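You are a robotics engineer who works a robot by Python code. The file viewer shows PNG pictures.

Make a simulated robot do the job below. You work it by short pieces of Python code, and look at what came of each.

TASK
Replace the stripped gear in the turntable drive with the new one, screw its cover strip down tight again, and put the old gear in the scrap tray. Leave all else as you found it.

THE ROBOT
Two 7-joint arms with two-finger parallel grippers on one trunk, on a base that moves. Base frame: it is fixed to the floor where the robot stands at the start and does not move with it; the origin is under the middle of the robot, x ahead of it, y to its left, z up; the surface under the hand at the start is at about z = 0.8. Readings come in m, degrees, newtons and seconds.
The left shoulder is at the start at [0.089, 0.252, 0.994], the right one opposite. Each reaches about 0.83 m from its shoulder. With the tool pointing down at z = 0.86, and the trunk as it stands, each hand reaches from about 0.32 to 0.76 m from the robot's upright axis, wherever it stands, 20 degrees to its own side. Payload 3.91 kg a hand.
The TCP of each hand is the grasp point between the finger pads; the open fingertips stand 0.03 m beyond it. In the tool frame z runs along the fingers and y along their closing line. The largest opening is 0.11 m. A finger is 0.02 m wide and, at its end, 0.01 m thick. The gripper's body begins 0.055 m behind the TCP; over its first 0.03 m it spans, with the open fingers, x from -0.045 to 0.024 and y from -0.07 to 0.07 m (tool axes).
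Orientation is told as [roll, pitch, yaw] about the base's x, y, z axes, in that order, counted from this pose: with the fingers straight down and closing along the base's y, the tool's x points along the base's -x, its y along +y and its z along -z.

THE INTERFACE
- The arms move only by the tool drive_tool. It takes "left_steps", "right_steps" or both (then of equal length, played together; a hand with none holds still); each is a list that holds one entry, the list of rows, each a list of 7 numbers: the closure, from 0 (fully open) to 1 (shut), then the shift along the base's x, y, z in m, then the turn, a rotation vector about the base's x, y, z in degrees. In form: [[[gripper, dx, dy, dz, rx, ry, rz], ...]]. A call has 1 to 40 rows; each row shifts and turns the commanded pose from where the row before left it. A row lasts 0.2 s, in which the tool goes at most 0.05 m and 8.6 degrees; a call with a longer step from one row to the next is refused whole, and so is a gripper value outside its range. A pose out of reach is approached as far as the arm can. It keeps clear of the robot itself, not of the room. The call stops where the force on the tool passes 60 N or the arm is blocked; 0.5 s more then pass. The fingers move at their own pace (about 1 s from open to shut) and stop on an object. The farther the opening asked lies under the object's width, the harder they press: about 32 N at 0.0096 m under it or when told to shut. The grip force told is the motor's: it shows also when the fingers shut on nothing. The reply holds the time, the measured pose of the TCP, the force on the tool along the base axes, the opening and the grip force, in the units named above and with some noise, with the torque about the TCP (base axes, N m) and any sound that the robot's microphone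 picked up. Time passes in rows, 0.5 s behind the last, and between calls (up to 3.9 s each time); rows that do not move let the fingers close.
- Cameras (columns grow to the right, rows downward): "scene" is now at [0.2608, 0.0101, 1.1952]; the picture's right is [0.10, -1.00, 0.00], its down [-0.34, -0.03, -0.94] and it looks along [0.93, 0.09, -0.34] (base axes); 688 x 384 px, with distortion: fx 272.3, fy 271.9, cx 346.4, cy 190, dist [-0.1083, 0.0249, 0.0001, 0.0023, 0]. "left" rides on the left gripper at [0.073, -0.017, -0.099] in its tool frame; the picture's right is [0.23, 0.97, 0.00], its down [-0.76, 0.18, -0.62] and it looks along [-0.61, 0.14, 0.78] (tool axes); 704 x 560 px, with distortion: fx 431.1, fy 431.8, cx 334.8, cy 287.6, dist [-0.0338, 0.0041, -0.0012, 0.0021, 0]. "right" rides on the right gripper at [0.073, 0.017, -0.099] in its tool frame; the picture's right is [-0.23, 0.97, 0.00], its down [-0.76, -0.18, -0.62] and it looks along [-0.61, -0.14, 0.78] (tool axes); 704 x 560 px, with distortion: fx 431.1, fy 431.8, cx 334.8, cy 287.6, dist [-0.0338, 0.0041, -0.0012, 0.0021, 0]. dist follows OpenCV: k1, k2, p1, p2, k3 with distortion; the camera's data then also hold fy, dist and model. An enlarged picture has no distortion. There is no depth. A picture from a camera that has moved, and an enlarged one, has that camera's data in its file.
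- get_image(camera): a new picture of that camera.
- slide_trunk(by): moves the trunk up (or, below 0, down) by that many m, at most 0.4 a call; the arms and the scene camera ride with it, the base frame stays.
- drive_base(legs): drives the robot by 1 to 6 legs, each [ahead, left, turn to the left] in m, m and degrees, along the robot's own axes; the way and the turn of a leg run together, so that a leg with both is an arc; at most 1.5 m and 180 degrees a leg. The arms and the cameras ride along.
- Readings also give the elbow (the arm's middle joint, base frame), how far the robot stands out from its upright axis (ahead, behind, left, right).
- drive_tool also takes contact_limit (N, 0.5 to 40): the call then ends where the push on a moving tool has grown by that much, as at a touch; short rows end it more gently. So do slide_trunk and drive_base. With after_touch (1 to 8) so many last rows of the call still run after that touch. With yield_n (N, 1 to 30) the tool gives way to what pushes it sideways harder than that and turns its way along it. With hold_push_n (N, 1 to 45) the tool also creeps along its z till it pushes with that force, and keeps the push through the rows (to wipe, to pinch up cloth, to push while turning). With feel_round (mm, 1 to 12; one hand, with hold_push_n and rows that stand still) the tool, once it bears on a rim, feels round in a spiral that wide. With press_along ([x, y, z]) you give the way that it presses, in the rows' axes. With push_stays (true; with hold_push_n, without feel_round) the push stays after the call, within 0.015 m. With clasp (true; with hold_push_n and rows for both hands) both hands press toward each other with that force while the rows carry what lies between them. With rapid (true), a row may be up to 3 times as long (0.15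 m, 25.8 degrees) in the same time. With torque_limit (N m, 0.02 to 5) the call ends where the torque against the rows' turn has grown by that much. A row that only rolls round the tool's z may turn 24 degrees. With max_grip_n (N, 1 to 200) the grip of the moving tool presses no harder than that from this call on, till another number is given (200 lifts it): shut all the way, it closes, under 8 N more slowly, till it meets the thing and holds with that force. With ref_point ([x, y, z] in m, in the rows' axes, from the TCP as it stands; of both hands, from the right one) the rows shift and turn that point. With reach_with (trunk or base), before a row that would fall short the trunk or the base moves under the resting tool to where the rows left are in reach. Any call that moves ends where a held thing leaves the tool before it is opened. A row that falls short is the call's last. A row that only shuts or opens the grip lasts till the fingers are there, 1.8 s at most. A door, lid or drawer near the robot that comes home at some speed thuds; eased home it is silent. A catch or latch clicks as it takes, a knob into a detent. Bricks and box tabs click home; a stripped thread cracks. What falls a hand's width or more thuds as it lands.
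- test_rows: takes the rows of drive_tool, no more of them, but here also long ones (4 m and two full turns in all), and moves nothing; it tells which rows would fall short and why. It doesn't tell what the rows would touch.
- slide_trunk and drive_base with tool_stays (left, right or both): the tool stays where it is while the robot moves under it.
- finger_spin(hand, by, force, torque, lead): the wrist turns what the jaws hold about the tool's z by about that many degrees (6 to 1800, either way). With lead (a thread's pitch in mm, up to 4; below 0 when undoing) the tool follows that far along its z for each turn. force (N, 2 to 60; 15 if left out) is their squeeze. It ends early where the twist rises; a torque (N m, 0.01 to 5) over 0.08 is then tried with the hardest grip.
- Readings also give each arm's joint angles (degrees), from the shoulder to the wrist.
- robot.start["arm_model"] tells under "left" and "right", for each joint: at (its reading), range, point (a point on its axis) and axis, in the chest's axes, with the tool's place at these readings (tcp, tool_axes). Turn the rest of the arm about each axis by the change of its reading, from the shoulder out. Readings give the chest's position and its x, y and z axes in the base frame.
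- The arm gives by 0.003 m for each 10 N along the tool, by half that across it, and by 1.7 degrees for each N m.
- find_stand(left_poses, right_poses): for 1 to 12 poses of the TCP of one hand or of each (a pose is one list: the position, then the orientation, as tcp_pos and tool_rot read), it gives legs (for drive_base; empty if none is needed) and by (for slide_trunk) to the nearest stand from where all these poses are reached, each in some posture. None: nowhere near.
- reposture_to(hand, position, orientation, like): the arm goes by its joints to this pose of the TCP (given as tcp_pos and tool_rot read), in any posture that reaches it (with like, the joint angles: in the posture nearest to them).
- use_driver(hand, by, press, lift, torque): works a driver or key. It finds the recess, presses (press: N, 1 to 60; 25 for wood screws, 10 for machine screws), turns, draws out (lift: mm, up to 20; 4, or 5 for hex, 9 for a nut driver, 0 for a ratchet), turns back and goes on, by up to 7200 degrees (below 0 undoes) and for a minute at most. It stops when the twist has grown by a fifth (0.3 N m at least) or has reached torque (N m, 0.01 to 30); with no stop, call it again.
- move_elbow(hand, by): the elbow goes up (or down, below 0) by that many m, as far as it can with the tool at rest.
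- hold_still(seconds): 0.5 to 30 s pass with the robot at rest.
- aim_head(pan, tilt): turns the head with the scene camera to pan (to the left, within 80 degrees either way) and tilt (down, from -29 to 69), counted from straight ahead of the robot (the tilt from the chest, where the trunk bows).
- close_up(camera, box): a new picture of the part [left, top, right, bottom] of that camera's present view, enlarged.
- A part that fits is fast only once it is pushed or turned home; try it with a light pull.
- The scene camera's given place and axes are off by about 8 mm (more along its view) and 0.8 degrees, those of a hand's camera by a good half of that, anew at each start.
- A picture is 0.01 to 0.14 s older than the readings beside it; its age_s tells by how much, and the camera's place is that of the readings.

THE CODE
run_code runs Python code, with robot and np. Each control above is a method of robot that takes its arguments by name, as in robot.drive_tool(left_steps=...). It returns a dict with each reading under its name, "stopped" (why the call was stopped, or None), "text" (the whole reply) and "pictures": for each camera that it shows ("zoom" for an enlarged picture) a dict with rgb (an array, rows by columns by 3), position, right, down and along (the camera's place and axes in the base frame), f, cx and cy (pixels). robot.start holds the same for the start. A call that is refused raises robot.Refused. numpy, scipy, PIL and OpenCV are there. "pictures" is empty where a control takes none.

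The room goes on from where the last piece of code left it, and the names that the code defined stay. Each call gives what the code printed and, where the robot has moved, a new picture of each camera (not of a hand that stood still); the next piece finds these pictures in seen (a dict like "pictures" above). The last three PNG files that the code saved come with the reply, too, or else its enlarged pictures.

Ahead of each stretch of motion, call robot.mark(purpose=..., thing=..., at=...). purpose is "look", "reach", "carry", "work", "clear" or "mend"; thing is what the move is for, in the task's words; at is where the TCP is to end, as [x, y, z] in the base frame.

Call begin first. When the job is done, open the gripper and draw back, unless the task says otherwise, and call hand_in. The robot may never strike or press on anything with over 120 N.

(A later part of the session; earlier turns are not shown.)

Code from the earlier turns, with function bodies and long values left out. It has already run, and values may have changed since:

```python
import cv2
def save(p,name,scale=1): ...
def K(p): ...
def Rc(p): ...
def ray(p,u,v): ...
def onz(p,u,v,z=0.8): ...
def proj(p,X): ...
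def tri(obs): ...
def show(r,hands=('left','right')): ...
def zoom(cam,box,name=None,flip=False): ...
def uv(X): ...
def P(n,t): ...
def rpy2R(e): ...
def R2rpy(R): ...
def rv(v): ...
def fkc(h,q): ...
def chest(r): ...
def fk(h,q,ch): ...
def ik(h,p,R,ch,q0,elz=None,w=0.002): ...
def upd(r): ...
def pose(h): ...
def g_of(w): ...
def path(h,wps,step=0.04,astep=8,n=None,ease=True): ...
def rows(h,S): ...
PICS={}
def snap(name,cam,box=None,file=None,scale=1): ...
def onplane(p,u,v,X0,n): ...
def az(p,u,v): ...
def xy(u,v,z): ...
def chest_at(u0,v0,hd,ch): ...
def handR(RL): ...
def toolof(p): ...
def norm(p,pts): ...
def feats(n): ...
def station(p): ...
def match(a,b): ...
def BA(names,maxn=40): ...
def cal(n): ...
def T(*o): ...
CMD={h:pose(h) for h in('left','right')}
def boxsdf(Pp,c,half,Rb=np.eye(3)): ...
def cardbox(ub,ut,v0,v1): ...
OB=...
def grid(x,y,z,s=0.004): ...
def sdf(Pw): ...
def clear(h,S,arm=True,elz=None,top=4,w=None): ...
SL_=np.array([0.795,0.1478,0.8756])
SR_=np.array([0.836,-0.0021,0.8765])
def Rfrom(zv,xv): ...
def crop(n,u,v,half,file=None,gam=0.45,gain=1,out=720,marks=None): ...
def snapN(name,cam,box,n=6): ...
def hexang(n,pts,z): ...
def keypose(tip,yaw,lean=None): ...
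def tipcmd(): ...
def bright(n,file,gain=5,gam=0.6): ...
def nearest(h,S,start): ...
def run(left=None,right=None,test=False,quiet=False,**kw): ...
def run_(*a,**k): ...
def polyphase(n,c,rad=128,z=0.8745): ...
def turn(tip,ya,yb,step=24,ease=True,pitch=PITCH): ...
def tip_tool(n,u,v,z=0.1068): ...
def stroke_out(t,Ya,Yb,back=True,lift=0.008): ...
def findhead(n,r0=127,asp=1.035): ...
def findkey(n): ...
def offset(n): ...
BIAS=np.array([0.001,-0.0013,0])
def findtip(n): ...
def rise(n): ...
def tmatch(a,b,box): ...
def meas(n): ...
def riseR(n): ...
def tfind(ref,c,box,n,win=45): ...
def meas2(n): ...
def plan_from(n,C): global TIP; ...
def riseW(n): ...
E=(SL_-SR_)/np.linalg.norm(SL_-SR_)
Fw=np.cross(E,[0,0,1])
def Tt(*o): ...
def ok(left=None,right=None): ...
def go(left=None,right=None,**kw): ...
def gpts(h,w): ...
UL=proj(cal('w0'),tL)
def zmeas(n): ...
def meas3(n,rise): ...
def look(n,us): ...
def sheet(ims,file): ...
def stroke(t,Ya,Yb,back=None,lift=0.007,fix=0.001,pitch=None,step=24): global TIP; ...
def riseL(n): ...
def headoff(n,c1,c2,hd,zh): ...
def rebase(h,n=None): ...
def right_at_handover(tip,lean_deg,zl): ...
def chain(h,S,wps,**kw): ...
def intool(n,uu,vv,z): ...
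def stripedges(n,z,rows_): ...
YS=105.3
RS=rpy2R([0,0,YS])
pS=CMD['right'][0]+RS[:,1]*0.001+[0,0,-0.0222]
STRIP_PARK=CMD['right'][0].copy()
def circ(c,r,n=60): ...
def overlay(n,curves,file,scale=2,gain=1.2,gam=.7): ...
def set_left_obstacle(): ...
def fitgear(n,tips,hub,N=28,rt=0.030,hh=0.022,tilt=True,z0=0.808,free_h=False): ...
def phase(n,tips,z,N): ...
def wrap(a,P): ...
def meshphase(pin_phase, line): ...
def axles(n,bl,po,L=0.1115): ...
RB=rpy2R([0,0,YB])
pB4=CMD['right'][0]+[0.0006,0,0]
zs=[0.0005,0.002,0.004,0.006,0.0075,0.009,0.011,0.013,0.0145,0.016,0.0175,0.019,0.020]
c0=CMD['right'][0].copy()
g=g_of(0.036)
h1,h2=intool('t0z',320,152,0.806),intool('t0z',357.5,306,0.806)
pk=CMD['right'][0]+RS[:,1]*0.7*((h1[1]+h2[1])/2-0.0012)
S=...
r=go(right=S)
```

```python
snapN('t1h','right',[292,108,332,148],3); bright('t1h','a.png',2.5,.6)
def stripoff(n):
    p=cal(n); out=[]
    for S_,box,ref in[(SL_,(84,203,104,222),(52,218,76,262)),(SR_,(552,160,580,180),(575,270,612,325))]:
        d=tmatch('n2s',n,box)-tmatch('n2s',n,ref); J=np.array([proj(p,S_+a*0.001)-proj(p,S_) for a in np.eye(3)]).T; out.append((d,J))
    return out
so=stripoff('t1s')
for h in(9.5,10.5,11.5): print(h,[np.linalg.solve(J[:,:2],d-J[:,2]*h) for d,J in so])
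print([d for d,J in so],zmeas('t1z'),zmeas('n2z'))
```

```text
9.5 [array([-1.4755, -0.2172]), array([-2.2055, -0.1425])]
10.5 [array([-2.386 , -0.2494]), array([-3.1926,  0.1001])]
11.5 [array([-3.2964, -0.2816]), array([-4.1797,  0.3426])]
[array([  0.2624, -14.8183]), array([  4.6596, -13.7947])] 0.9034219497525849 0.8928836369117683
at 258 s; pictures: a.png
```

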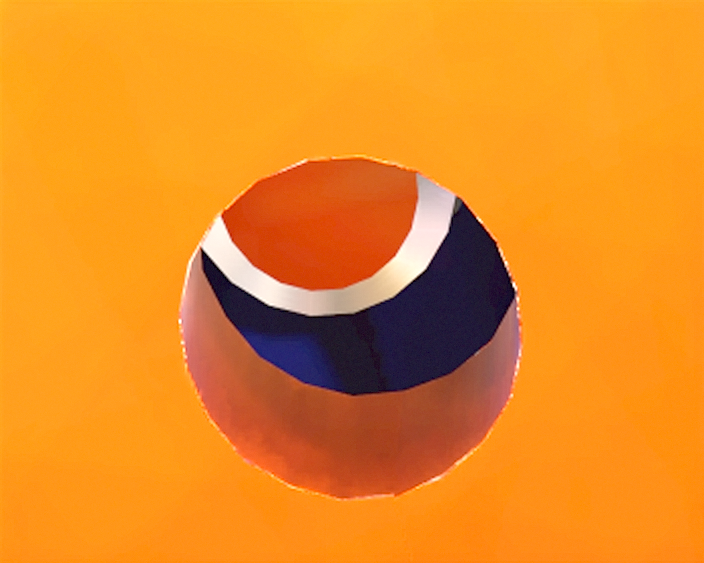

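```python
for h in(8.5,9.5,10.5,11.5):
    tp,R=toolof(PICS['t1h']); a=tip_tool('t1h',350,327,0.0243); b=tip_tool('t1h',319,192,0.0243+h/1000+0.002)
    sc=[np.linalg.solve(J[:,:2],d-J[:,2]*h) for d,J in so]
    print(h,'hand',(R@(a-b))[:2]*1000,'scene at hole',sc[0]*0.28+sc[1]*0.72,'rot deg',np.degrees((sc[0]-sc[1])@np.cross([0,0,1],E)[:2]/155))
print('hole dia',np.linalg.norm(tip_tool('t1h',179,327,0.0243)-tip_tool('t1h',521,327,0.0243)))
```

```text
8.5 hand [-1.1127 -0.7311] scene at hole [-1.0354 -0.3291] rot deg -0.25244980901736197
9.5 hand [-1.1551 -1.0541] scene at hole [-2.0011 -0.1634] rot deg -0.25299272670313455
10.5 hand [-1.1975 -1.377 ] scene at hole [-2.9668  0.0022] rot deg -0.2535356443889069
11.5 hand [-1.2399 -1.6999] scene at hole [-3.9324  0.1679] rot deg -0.2540785620746793
hole dia 0.006961844786688272
at 258 s; pictures: none, as the robot has not moved
```

```python
YS2=YS+0.25; RS2=rpy2R([0,0,YS2]); pS2=CMD['right'][0]+[0.001,0.0005,0]
zs=[0.0005,0.002,0.0035,0.005,0.006,0.007,0.008,0.009,0.010,0.011,0.012,0.013]
r=go(right=[(pS2-[0,0,z],RS2,1.0) for z in zs],contact_limit=5); print(pS2[2]-CMD['right'][0][2])
snapN('t2s','scene',[330,150,415,200],3); bright('t2s','b.png',1.3,.7); snapN('t2h','right',[292,108,332,148],3); bright('t2h','a.png',2.5,.6); snapN('t2m','right',[322,226,362,266],3); bright('t2m','c.png',2.5,.6)
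print([np.linalg.solve(J[:,:2],d) for d,J in stripoff('t2s')])
```

```text
right t 260.3 [0.8181, 0.0717, 0.8952] [-0.1, -0.2, 106.1] err [-0.2 -1.4  0. ] F [-0.4, -0.6, -0.6] M [0.02, -0.02, -0.03] w 0.0255 19.5 q [90.1, 26.2, -104.6, 59.1, 92.3, -69.2, -54.2] el(uv) [ 0.572 -0.264  1.194]
  >> stopped in row 11 (right hand): the force on the tool changed by as much as was asked; the commanded pose now lies on the row's line, as far along as the tool got
0.007600000000000051
[array([-0.4822, -0.1743]), array([0.7566, 0.0736])]
at 260 s; pictures: scene, right, b.png, a.png, c.png
```

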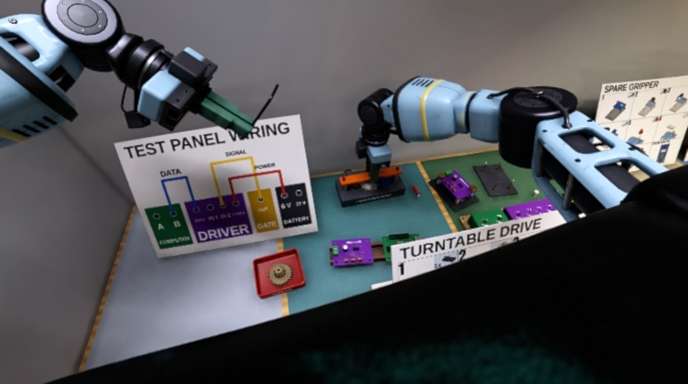

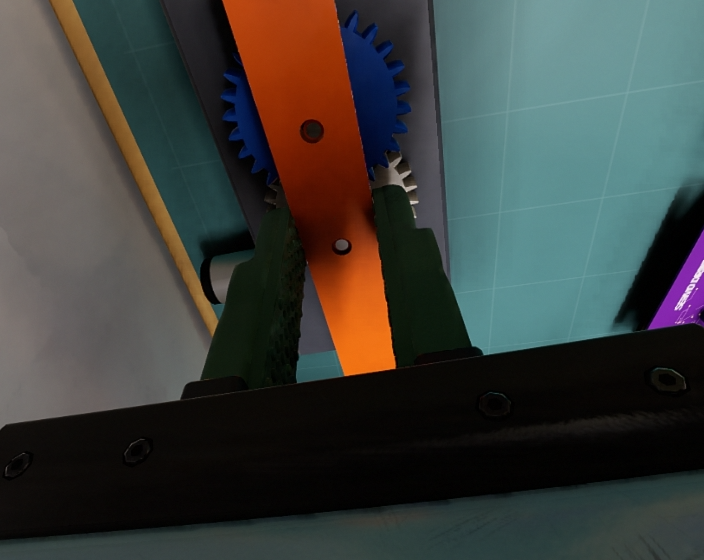

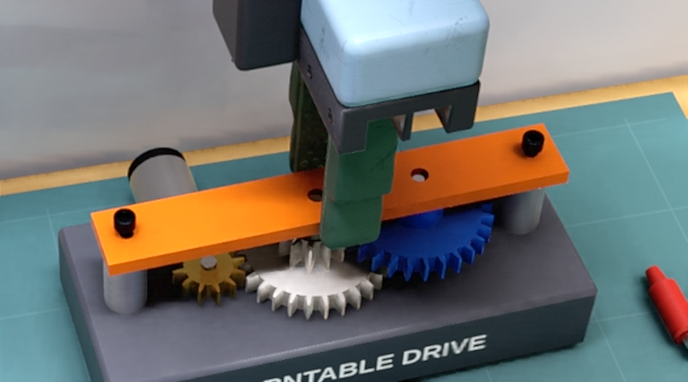

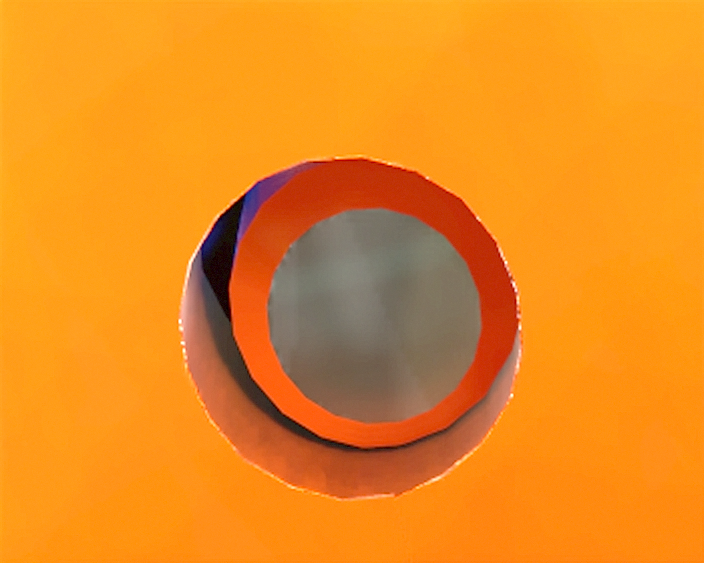

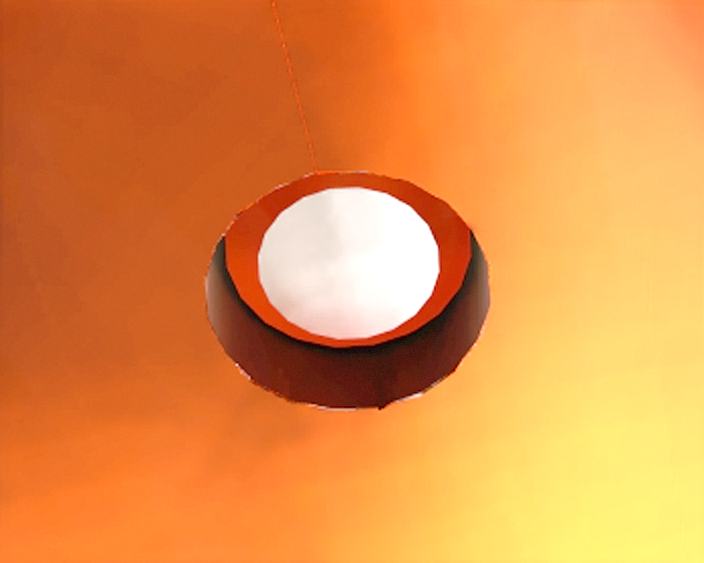

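```python
def holeoff(n,hc,ac,dz=0.0017): return ((tip_tool(n,*ac,0.0243+dz)-tip_tool(n,*hc,0.0243))[:2]*1000).round(2)
print(holeoff('t2h',(350,327),(375,315.5)),holeoff('t2m',(347.5,290),(349,263)))
YS2-=0.45; RS2=rpy2R([0,0,YS2]); pS3=CMD['right'][0]+RS2[:,1]*0.0001-[0,0,0.0003]
r=go(right=[(pS3,RS2,1.0)]*2)
snapN('t3s','scene',[330,150,415,200],3); bright('t3s','b.png',1.3,.7); snapN('t3h','right',[292,108,332,148],3); bright('t3h','a.png',2.5,.6); snapN('t3m','right',[322,226,362,266],3); bright('t3m','c.png',2.5,.6)
print([np.linalg.solve(J[:,:2],d) for d,J in stripoff('t3s')],[np.linalg.solve(J[:,:2],d) for d,J in stripoff('j7d')])
```

```text
[-0.43  0.35] [-0.34 -0.01]
right t 260.8 [0.8182, 0.0718, 0.8952] [-0.2, -0.3, 105.7] err [-0.  -1.3  0.3] F [1.0, 0.0, 2.1] M [0.01, 0.02, 0.03] w 0.0255 19.0 q [90.0, 26.2, -104.6, 59.0, 92.3, -69.2, -53.8] el(uv) [ 0.574 -0.263  1.191]
[array([ 0.4384, -0.034 ]), array([-0.0789,  0.054 ])] [array([ 32.6671, 196.8393]), array([0.0509, 0.4069])]
at 261 s; pictures: scene, b.png, a.png, c.png
```

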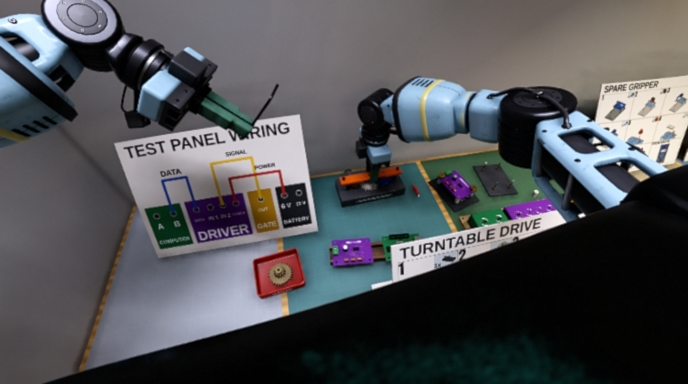

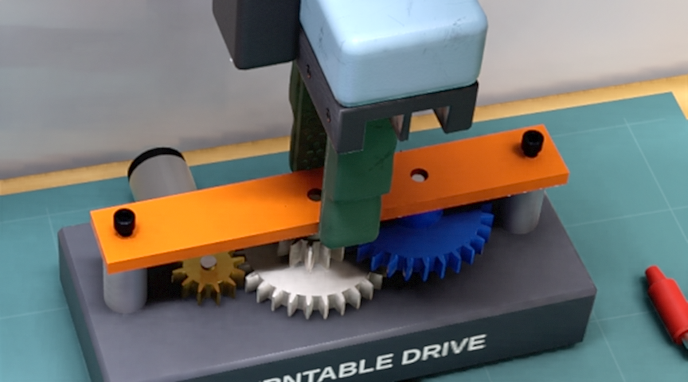

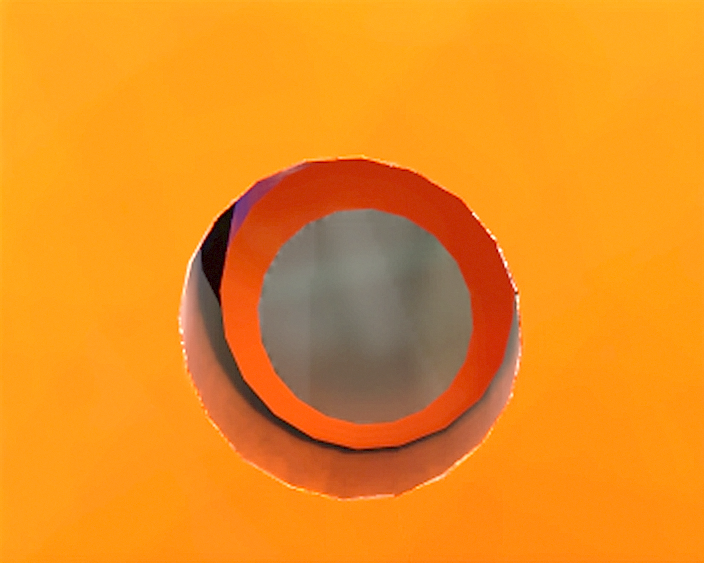

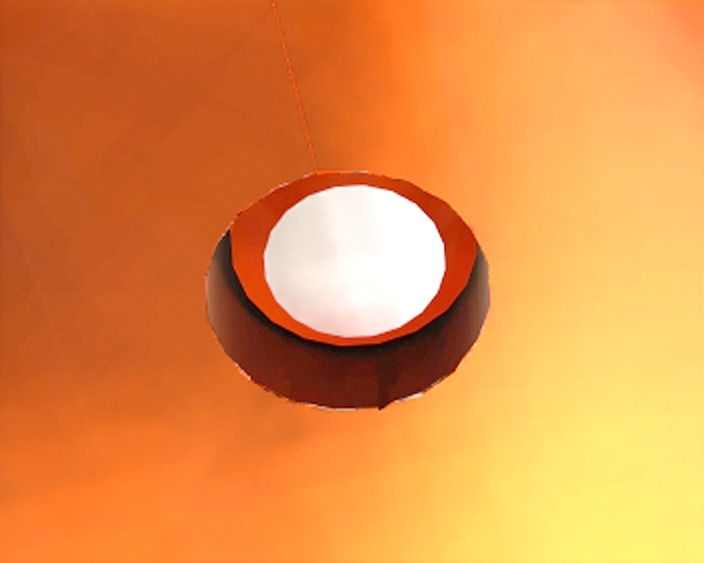

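```python
c0=CMD['right'][0].copy()
pL_,RL_=CMD['left']; RR3=handR(RL_); corner=pL_+RL_@np.array([-0.0675,0,0.026]); pR3=corner-RR3@np.array([0.004,0,0.003])
robot.mark(purpose="reach",thing="hex key",at=pR3.tolist())
g=g_of(0.036); S=[(c0,RS2,g)]+[(c0+[0,0,z],RS2,g) for z in(0.006,0.024)]
S=chain('right',S,[(c0+[0,0,0.06],RS2,g),(pR3-RR3[:,2]*0.075,RR3,g_of(0.03)),(pR3-RR3[:,2]*0.048,RR3,g_of(0.03))],step=0.035)
cl=clear('right',S,elz=1.23); print(len(S),cl); assert cl[0][0][1][0]>0.008
r=go(right=S)
snap('u0r','right',[230,80,480,330],'a.png'); snap('u0s','scene',[210,40,370,140],'b.png'); snapN('u0d','scene',[330,150,415,200],3); bright('u0d','c.png',1.3,.7)
```

```text
20 ([(('fing', 'key'), (0.0164, 16)), (('rail', 'wall'), (0.0259, 3)), (('wrist', 'wall'), (0.047, 3)), (('rail', 'key'), (0.0569, 13))], [92.0, 30.0, -49.0, 111.0, 89.0, -88.0, 101.0])
right t 265.5 [0.6136, 0.2033, 1.2722] [39.6, -0.2, -3.6] err [-1.2 -0.4 -0. ] F [0.1, 0.5, 1.5] M [-0.04, 0.04, 0.01] w 0.0306 0.1 q [125.5, 40.0, -91.7, 111.4, 110.6, -57.1, 95.1] el(uv) [ 0.522 -0.339  1.369]
at 266 s; pictures: scene, right, a.png, b.png, c.png
```

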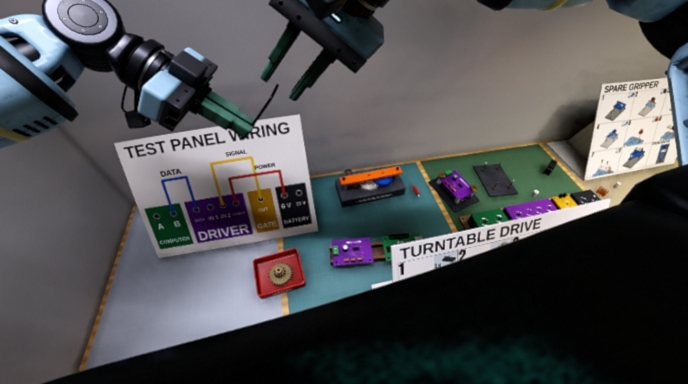

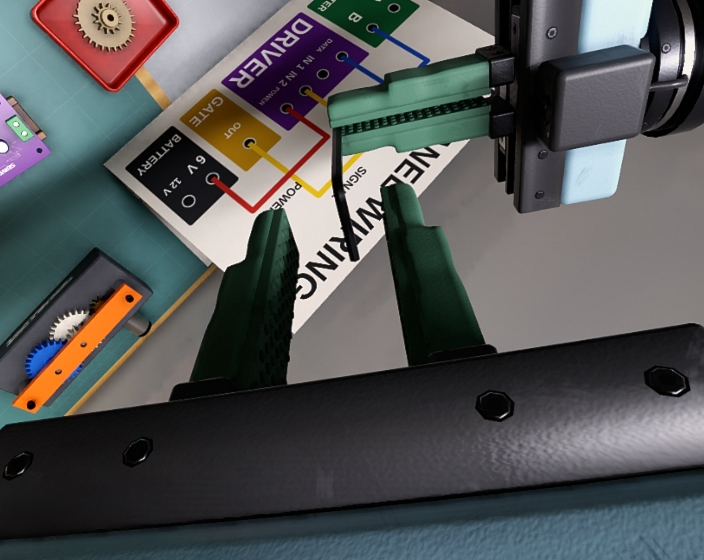

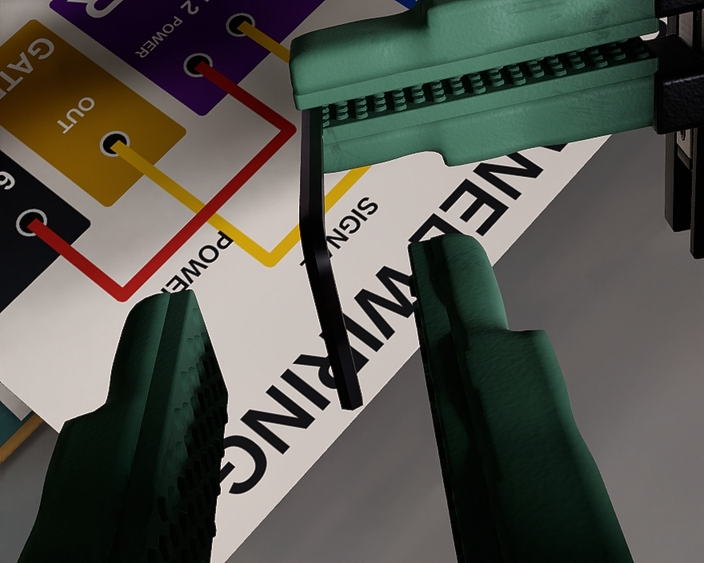

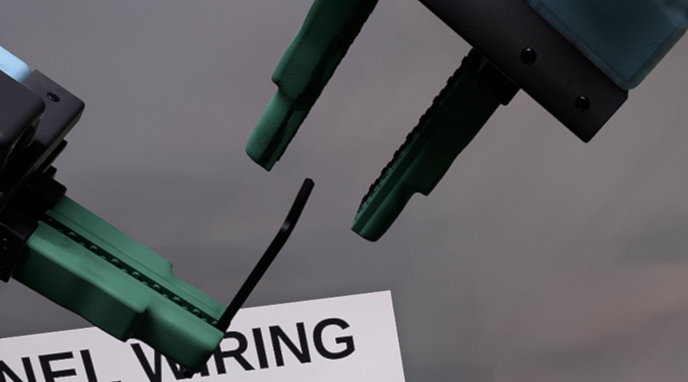

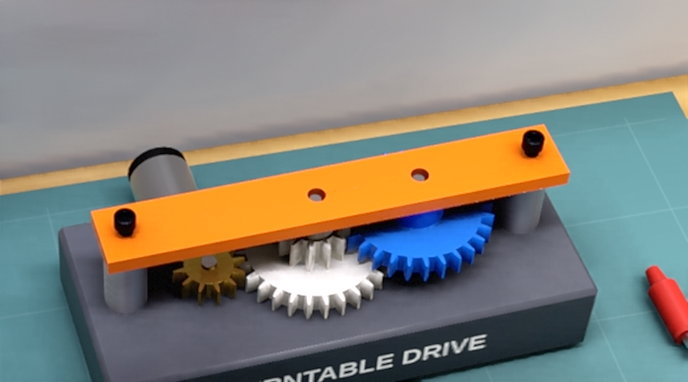

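```python
S=path('right',[(pR3,RR3,g_of(0.018))],n=3)+[(pR3,RR3,g_of(0.018))]+[(pR3,RR3,1.0)]*2
r=go(right=S,max_grip_n=200); print(r['left_contact_force'])
assert 0.0025<r['right_grip_width']<0.0045
pb=pL_-RL_[:,2]*0.07
robot.mark(purpose="clear",thing="hex key",at=pb.tolist())
r=go(left=[(pL_,RL_,g_of(0.022))]+[(pL_-RL_[:,2]*d,RL_,g_of(0.022)) for d in(0.01,0.035,0.06,0.07)])
snapN('u1','right',[314,117,354,149],2); bright('u1','a.png',2,.6); snapN('u1s','scene',[220,85,320,145],2); bright('u1s','b.png',1.5,.7); snap('u1l','left',[240,80,440,300],'c.png'); print(findtip('u1'))
```

```text
right t 267.2 [0.616, 0.2345, 1.2341] [39.7, -0.2, -3.5] err [-0.8  0.2 -1.2] F [0.6, 1.0, 0.0] M [0.0, -0.01, 0.0] w 0.0034 32.0 q [122.6, 35.5, -95.3, 110.0, 105.7, -52.0, 97.3] el(uv) [ 0.535 -0.317  1.362]
  mean F [0.04, 0.26, 0.15]
[-0.5, 0.3, 0.0]
left t 268.8 [0.6185, 0.3538, 1.2434] [0.3, -50.1, -94.3] err [-2.4  0.6  1. ] F [-0.3, 0.3, -0.2] M [0.01, 0.0, -0.03] w 0.0224 0.0 q [106.4, 34.7, -81.2, 79.1, 138.8, -81.9, -64.9] el(uv) [0.473 0.516 1.291]
(array([356., 372.]), np.float32(-0.37520078))
at 269 s; pictures: scene, right, left, a.png, b.png, c.png
```

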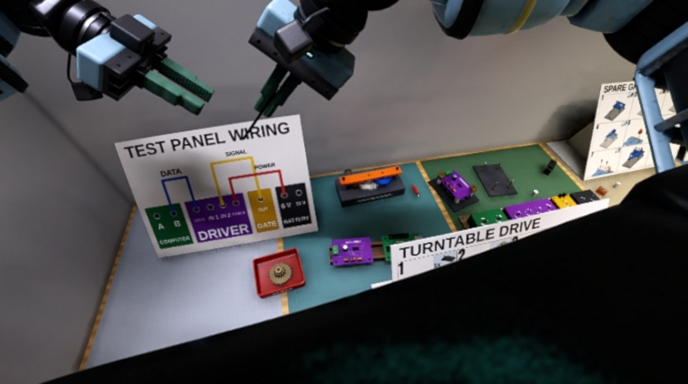

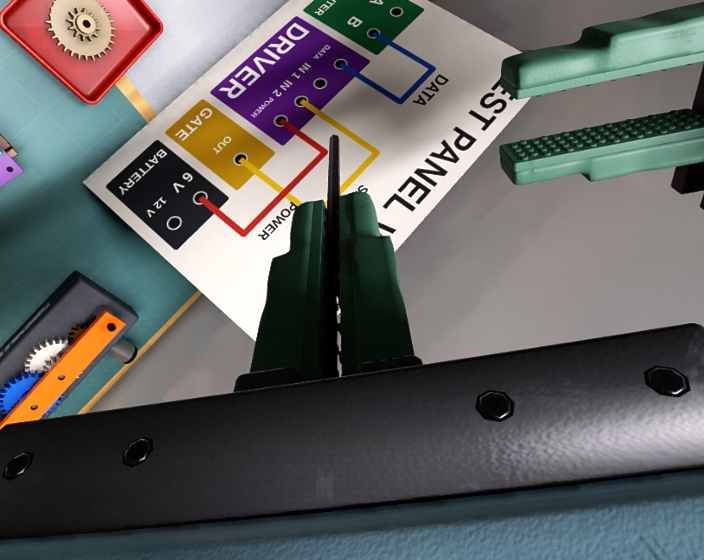

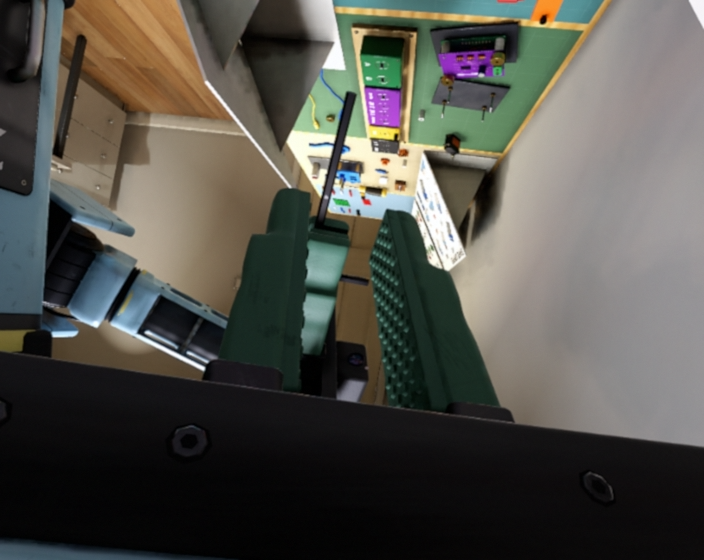

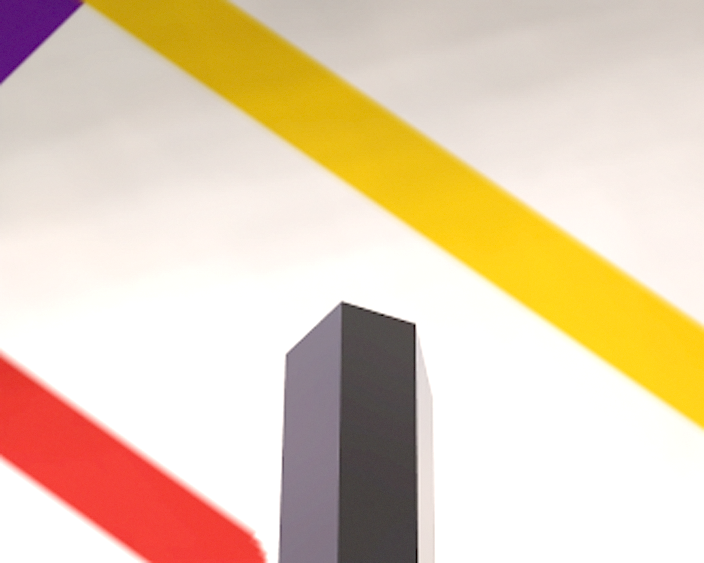

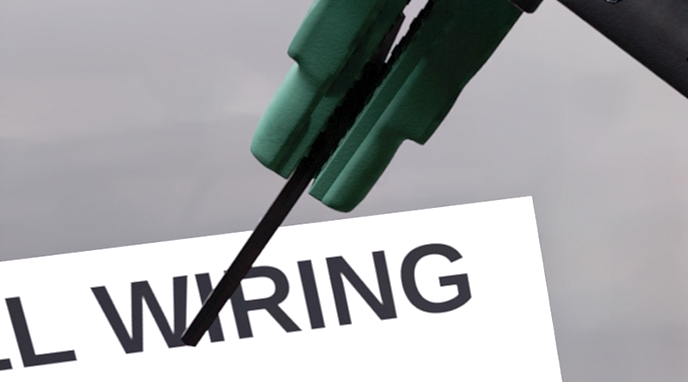

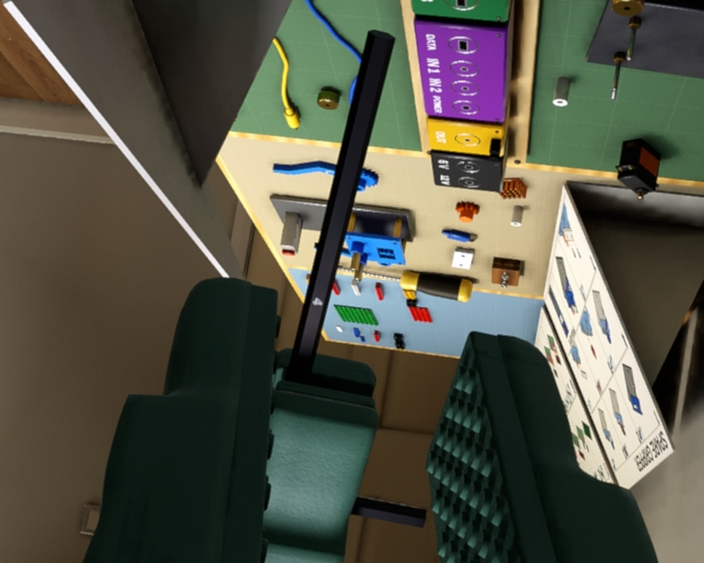

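```python
for kk in('key','Lfing','Lbody'): OB.pop(kk,None)
tp,R=toolof(PICS['u1'])
for o in[(('u1s',189,341),),(('u1l',381,35),),(('u1s',189,341),('u1l',381,35))]:
    t=T(('u1',360,377),*o); print(R.T@(t[0]-tp),t[1])
e=[R.T@(onplane(cal('u1l'),uu,vv,tp,R[:,1])-tp) for uu,vv in[(381,35),(302,368),(426,518)]]; print(e)
TZ=float((R.T@(t[0]-tp))[2])+0.0006; TIP=tip_tool('u1',360,377,TZ)+BIAS; print(TIP)
KV=np.array([(-79,140),(-73,-23),(-18,-75),(55,-53),(73,23),(74,140)],float); print(findtip('u1'))
def look(n,us):
    uu,vv=us
    snapN(n,'right',[314,118,354,150],2); snapN(n+'s','scene',[uu-18,vv-10,uu+18,vv+10],2)
    a=(np.clip(PICS[n]['avg']*4/255,0,1)**.6*255).astype(np.uint8); b=(np.clip(PICS[n+'s']['avg']*1.5/255,0,1)**.6*255).astype(np.uint8)
    b=cv2.resize(b[90:320,240:470],(563,563),interpolation=cv2.INTER_CUBIC); return np.hstack([a[:,80:620],b])
YA,YBk=150,-90
print([(y,int(1000*clear('right',[keypose([0.7968,0.148,0.871],y)],arm=False,top=1)[0][0][1][0]),int(1000*clear('right',[keypose([0.8385,-0.002,0.871],y)],arm=False,top=1)[0][0][1][0])) for y in range(-105,171,15)])
assert 0.092<TZ<0.101
rebase('right'); tL=np.array([0.7968,0.1483,0.8785+0.006])
S=path('right',[keypose(xy(0.76,-0.03,0.99),110),keypose(tL+[0,0,0.025],YA),keypose(tL+[0,0,0.004],YA)],step=0.03)+[keypose(tL,YA)]
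cl=clear('right',S,elz=1.25); print(len(S),cl); assert cl[0][0][1][0]>0.01
robot.mark(purpose="carry",thing="hex key",at=S[-1][0].tolist())
r=go(right=S); save(look('v0',UL),'a.png')
```

```text
[0.0035 0.0006 0.0957] [0.0005, 0.0005]
[0.0044 0.001  0.096 ] [0.001, 0.001]
[0.0043 0.0005 0.0956] [0.001, 0.0007, 0.0012]
[array([ 0.0053, -0.    ,  0.0961]), array([ 0.0053, -0.    ,  0.0336]), array([-0.0283,  0.    ,  0.0033])]
[ 0.0043 -0.0002  0.0962]
(array([360., 376.]), np.float32(-0.45559305))
[(-105, 12, 17), (-90, 7, 20), (-75, 9, 21), (-60, 24, 17), (-45, 27, 18), (-30, 24, 25), (-15, 18, 35), (0, 20, 38), (15, 18, 38), (30, 17, 39), (45, 31, 31), (60, 31, 22), (75, 26, 18), (90, 27, 18), (105, 31, 22), (120, 29, 20), (135, 28, 23), (150, 18, 26), (165, 17, 10)]
22 ([(('rail', 'W'), (0.0187, 21)), (('cam', 'wall'), (0.0352, 21)), (('rail', 'wall'), (0.0404, 21)), (('wrist', 'wall'), (0.0552, 20))], [101.0, 19.0, -109.0, 62.0, 100.0, -74.0, -90.0])
right t 273.7 [0.7927, 0.1501, 0.9797] [-0.1, 0.1, 150.7] err [-0.2 -0.2 -1. ] F [0.1, 0.3, -0.4] M [0.02, 0.0, -0.02] w 0.0034 32.1 q [96.3, 20.3, -99.3, 63.2, 91.8, -79.1, -89.4] el(uv) [ 0.585 -0.231  1.228]
at 274 s; pictures: scene, right, a.png
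```

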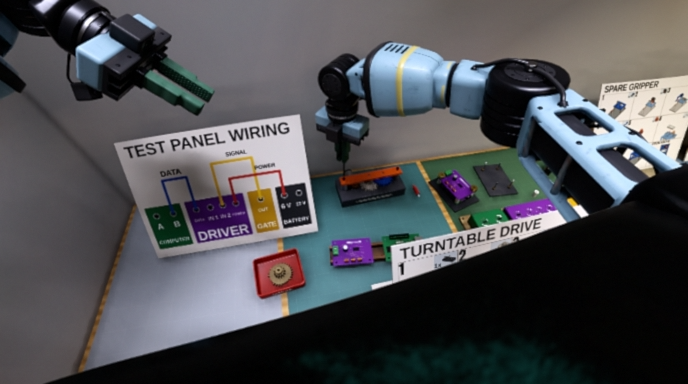

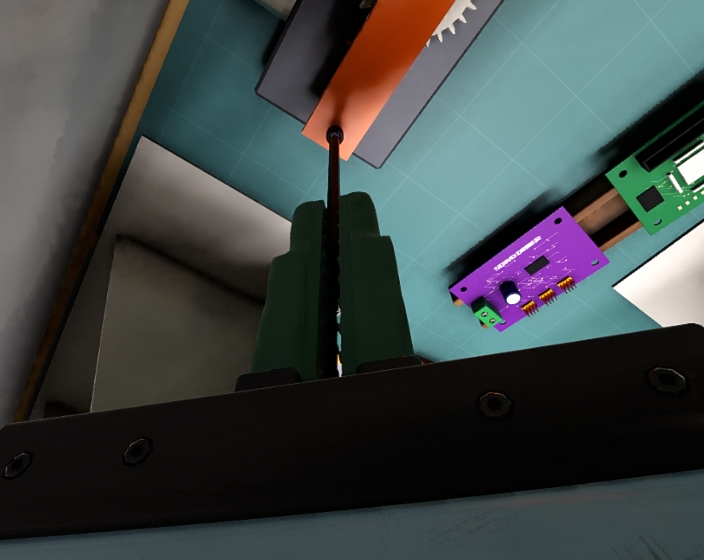

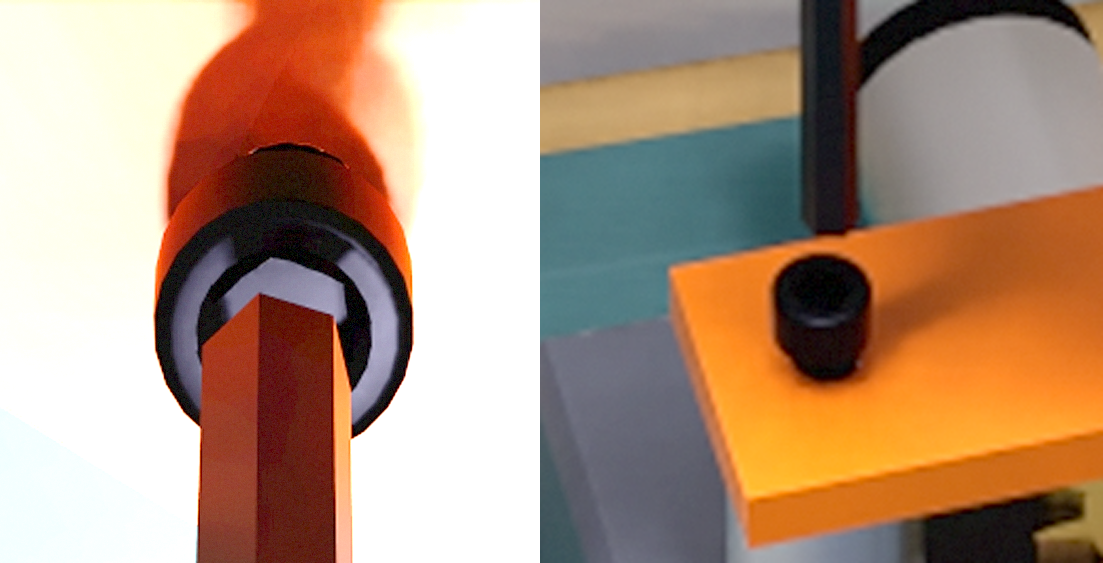

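```python
n='v0'; (cx,cy,rr),q=findhead(n,r0=130); (kx,ky),q2=findtip(n); print(cx,cy,rr,q,kx,ky,q2)
d1=T((n,cx,cy+4),(n+'s',355.6,206.4))[0]-T((n,kx,ky),(n+'s',358,180.3))[0]; print(d1,riseL('v0'))
assert np.linalg.norm(d1[:2])<0.003 and -0.01<d1[2]<-0.003
t1=tipcmd()+[d1[0],d1[1],0]
robot.mark(purpose="work",thing="left screw of the cover strip",at=keypose(t1+[0,0,d1[2]-0.007],YA)[0].tolist())
zs=[0.0005]+list(np.arange(0.002,-d1[2]+0.006,0.001))
r=go(right=[keypose(t1-[0,0,z],YA-3) for z in zs],contact_limit=4); print(tipcmd()-t1); save(look('v1',UL),'a.png'); print(riseL('v1'),zmeas('v1'))
```

```text
363.37816218847325 329.8918664007569 128.65264478665557 -0.8390901684761047 357.0 366.0 -0.49990687
[-0.0011  0.0006 -0.0063] [0.3298 3.7397]
right t 276.4 [0.7914, 0.1498, 0.9739] [-0.1, 0.1, 147.5] err [-0.6 -1.3 -0. ] F [0.6, 0.1, -0.5] M [-0.05, 0.0, 0.03] w 0.0034 31.2 q [96.3, 20.0, -100.9, 63.0, 92.6, -77.8, -86.1] el(uv) [ 0.583 -0.228  1.227]
  >> stopped in row 11 (right hand): the force on the tool changed by as much as was asked; the commanded pose now lies on the row's line, as far along as the tool got
[ 0.      0.     -0.0068]
[0.3801 3.7692] 0.9735144856982321
at 276 s; pictures: scene, right, a.png
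```

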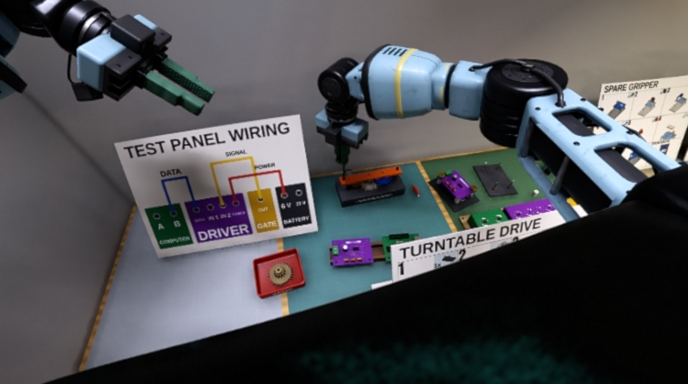

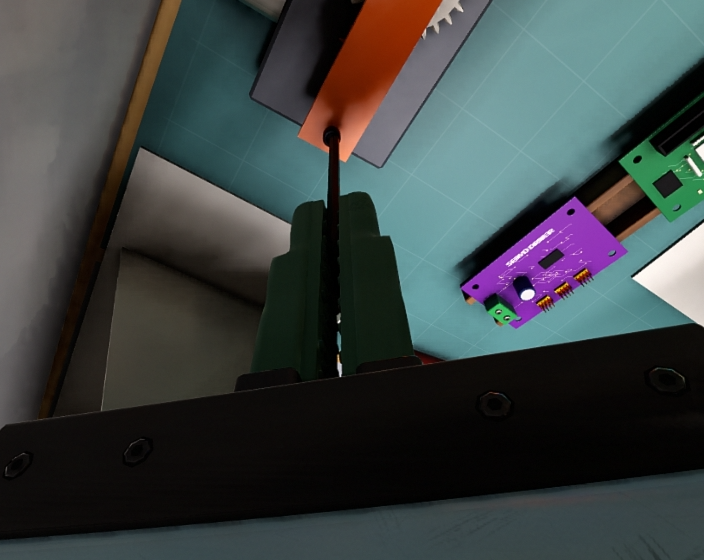

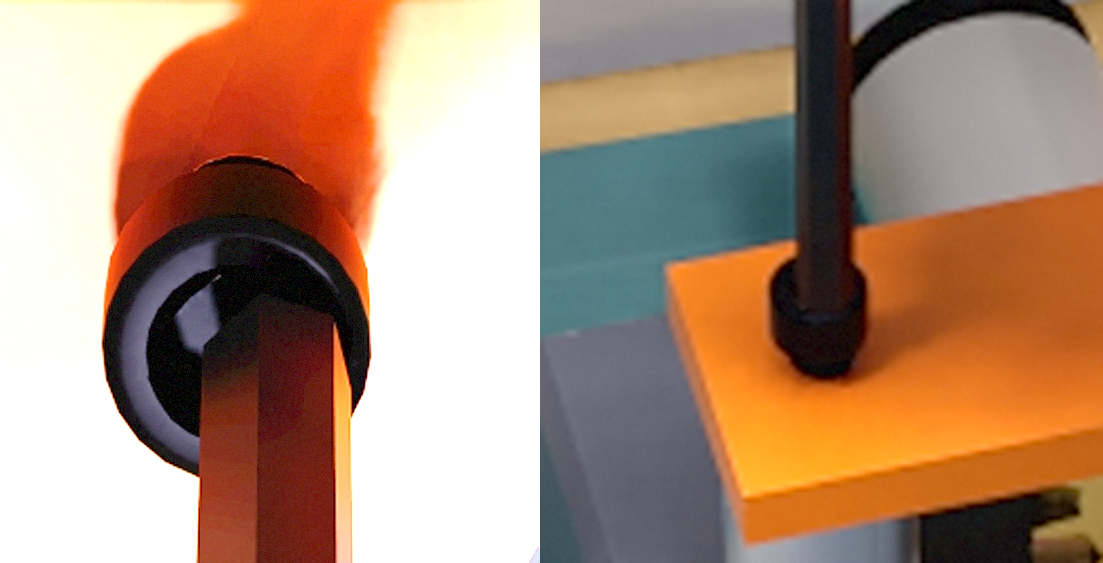

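```python
(cx,cy,rr),q=findhead('v1',r0=133); dd=CMD['right'][1]@((tip_tool('v1',cx,cy+4,TZ)-tip_tool('v1',kx,ky,TZ))*[1,1,0]); print(cx,cy,rr,dd)
assert np.linalg.norm(dd)<0.002
t1=tipcmd()+dd*0.9
r=go(right=[keypose(t1-[0,0,z],YA-3) for z in [-0.0003,0.0003,0.001,0.002,0.003,0.004,0.005,0.006]],contact_limit=4); print(tipcmd()-t1); save(look('v2',UL),'a.png'); print(riseL('v2'),zmeas('v2'),findhead('v2',r0=134))
```

```text
316.24742450215433 349.02182093663123 132.6250153774725 [0.0012 0.0006 0.    ]
right t 278.6 [0.7916, 0.1512, 0.9706] [-0.1, 0.1, 147.5] err [-1.4 -0.4 -0. ] F [-0.2, 0.3, -0.5] M [0.02, -0.02, 0.01] w 0.0034 31.8 q [95.9, 19.7, -100.8, 62.3, 92.4, -77.7, -86.4] el(uv) [ 0.584 -0.224  1.225]
  >> stopped in row 8 (right hand): the force on the tool changed by as much as was asked; the commanded pose now lies on the row's line, as far along as the tool got
[ 0.      0.     -0.0033]
[0.4736 3.4168] 0.9703143166920731 (array([358.1119, 394.2252, 134.1189]), np.float64(-0.8303450345993042))
at 279 s; pictures: scene, right, a.png
```

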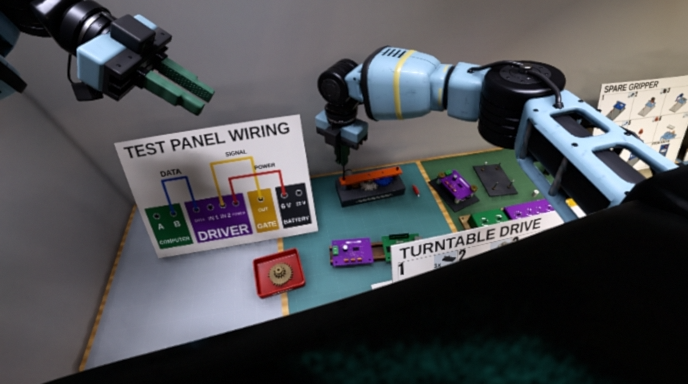

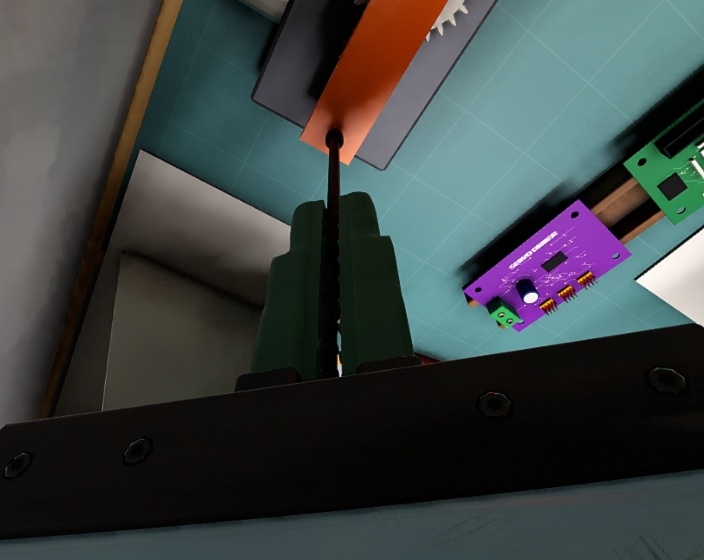

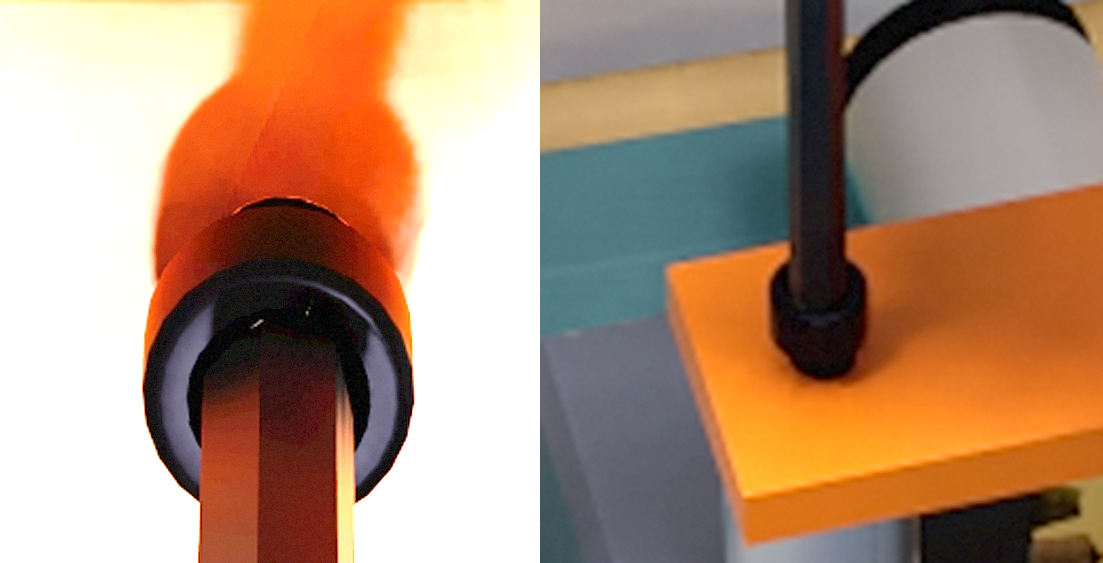

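```python
tL=tipcmd()-E*0.0005+Fw*0.0004+[0,0,-0.002]
S=[keypose(tL+[0,0,0.001],YA-3),keypose(tL,YA-3)]+turn(tL,YA-3,YBk,step=8.4)
r=go(right=S,torque_limit=0.15); save(look('v3',UL),'a.png'); print(riseL('v3'),zmeas('v3'),findhead('v3',r0=134))
```

```text
right t 285.5 [0.7956, 0.1458, 0.9696] [0.1, -0.5, -89.8] err [-1.9  1.1  1.5] F [-0.5, -1.5, 4.6] M [-0.12, 0.01, 0.0] w 0.0034 32.1 q [96.9, 19.6, -103.7, 61.2, 94.7, -76.5, 149.6] el(uv) [ 0.586 -0.226  1.231]
[0.3257 3.005 ] 0.9703198206647798 (array([347.7171, 413.4152, 133.5327]), np.float64(-0.8778820037841797))
at 285 s; pictures: scene, right, a.png
```

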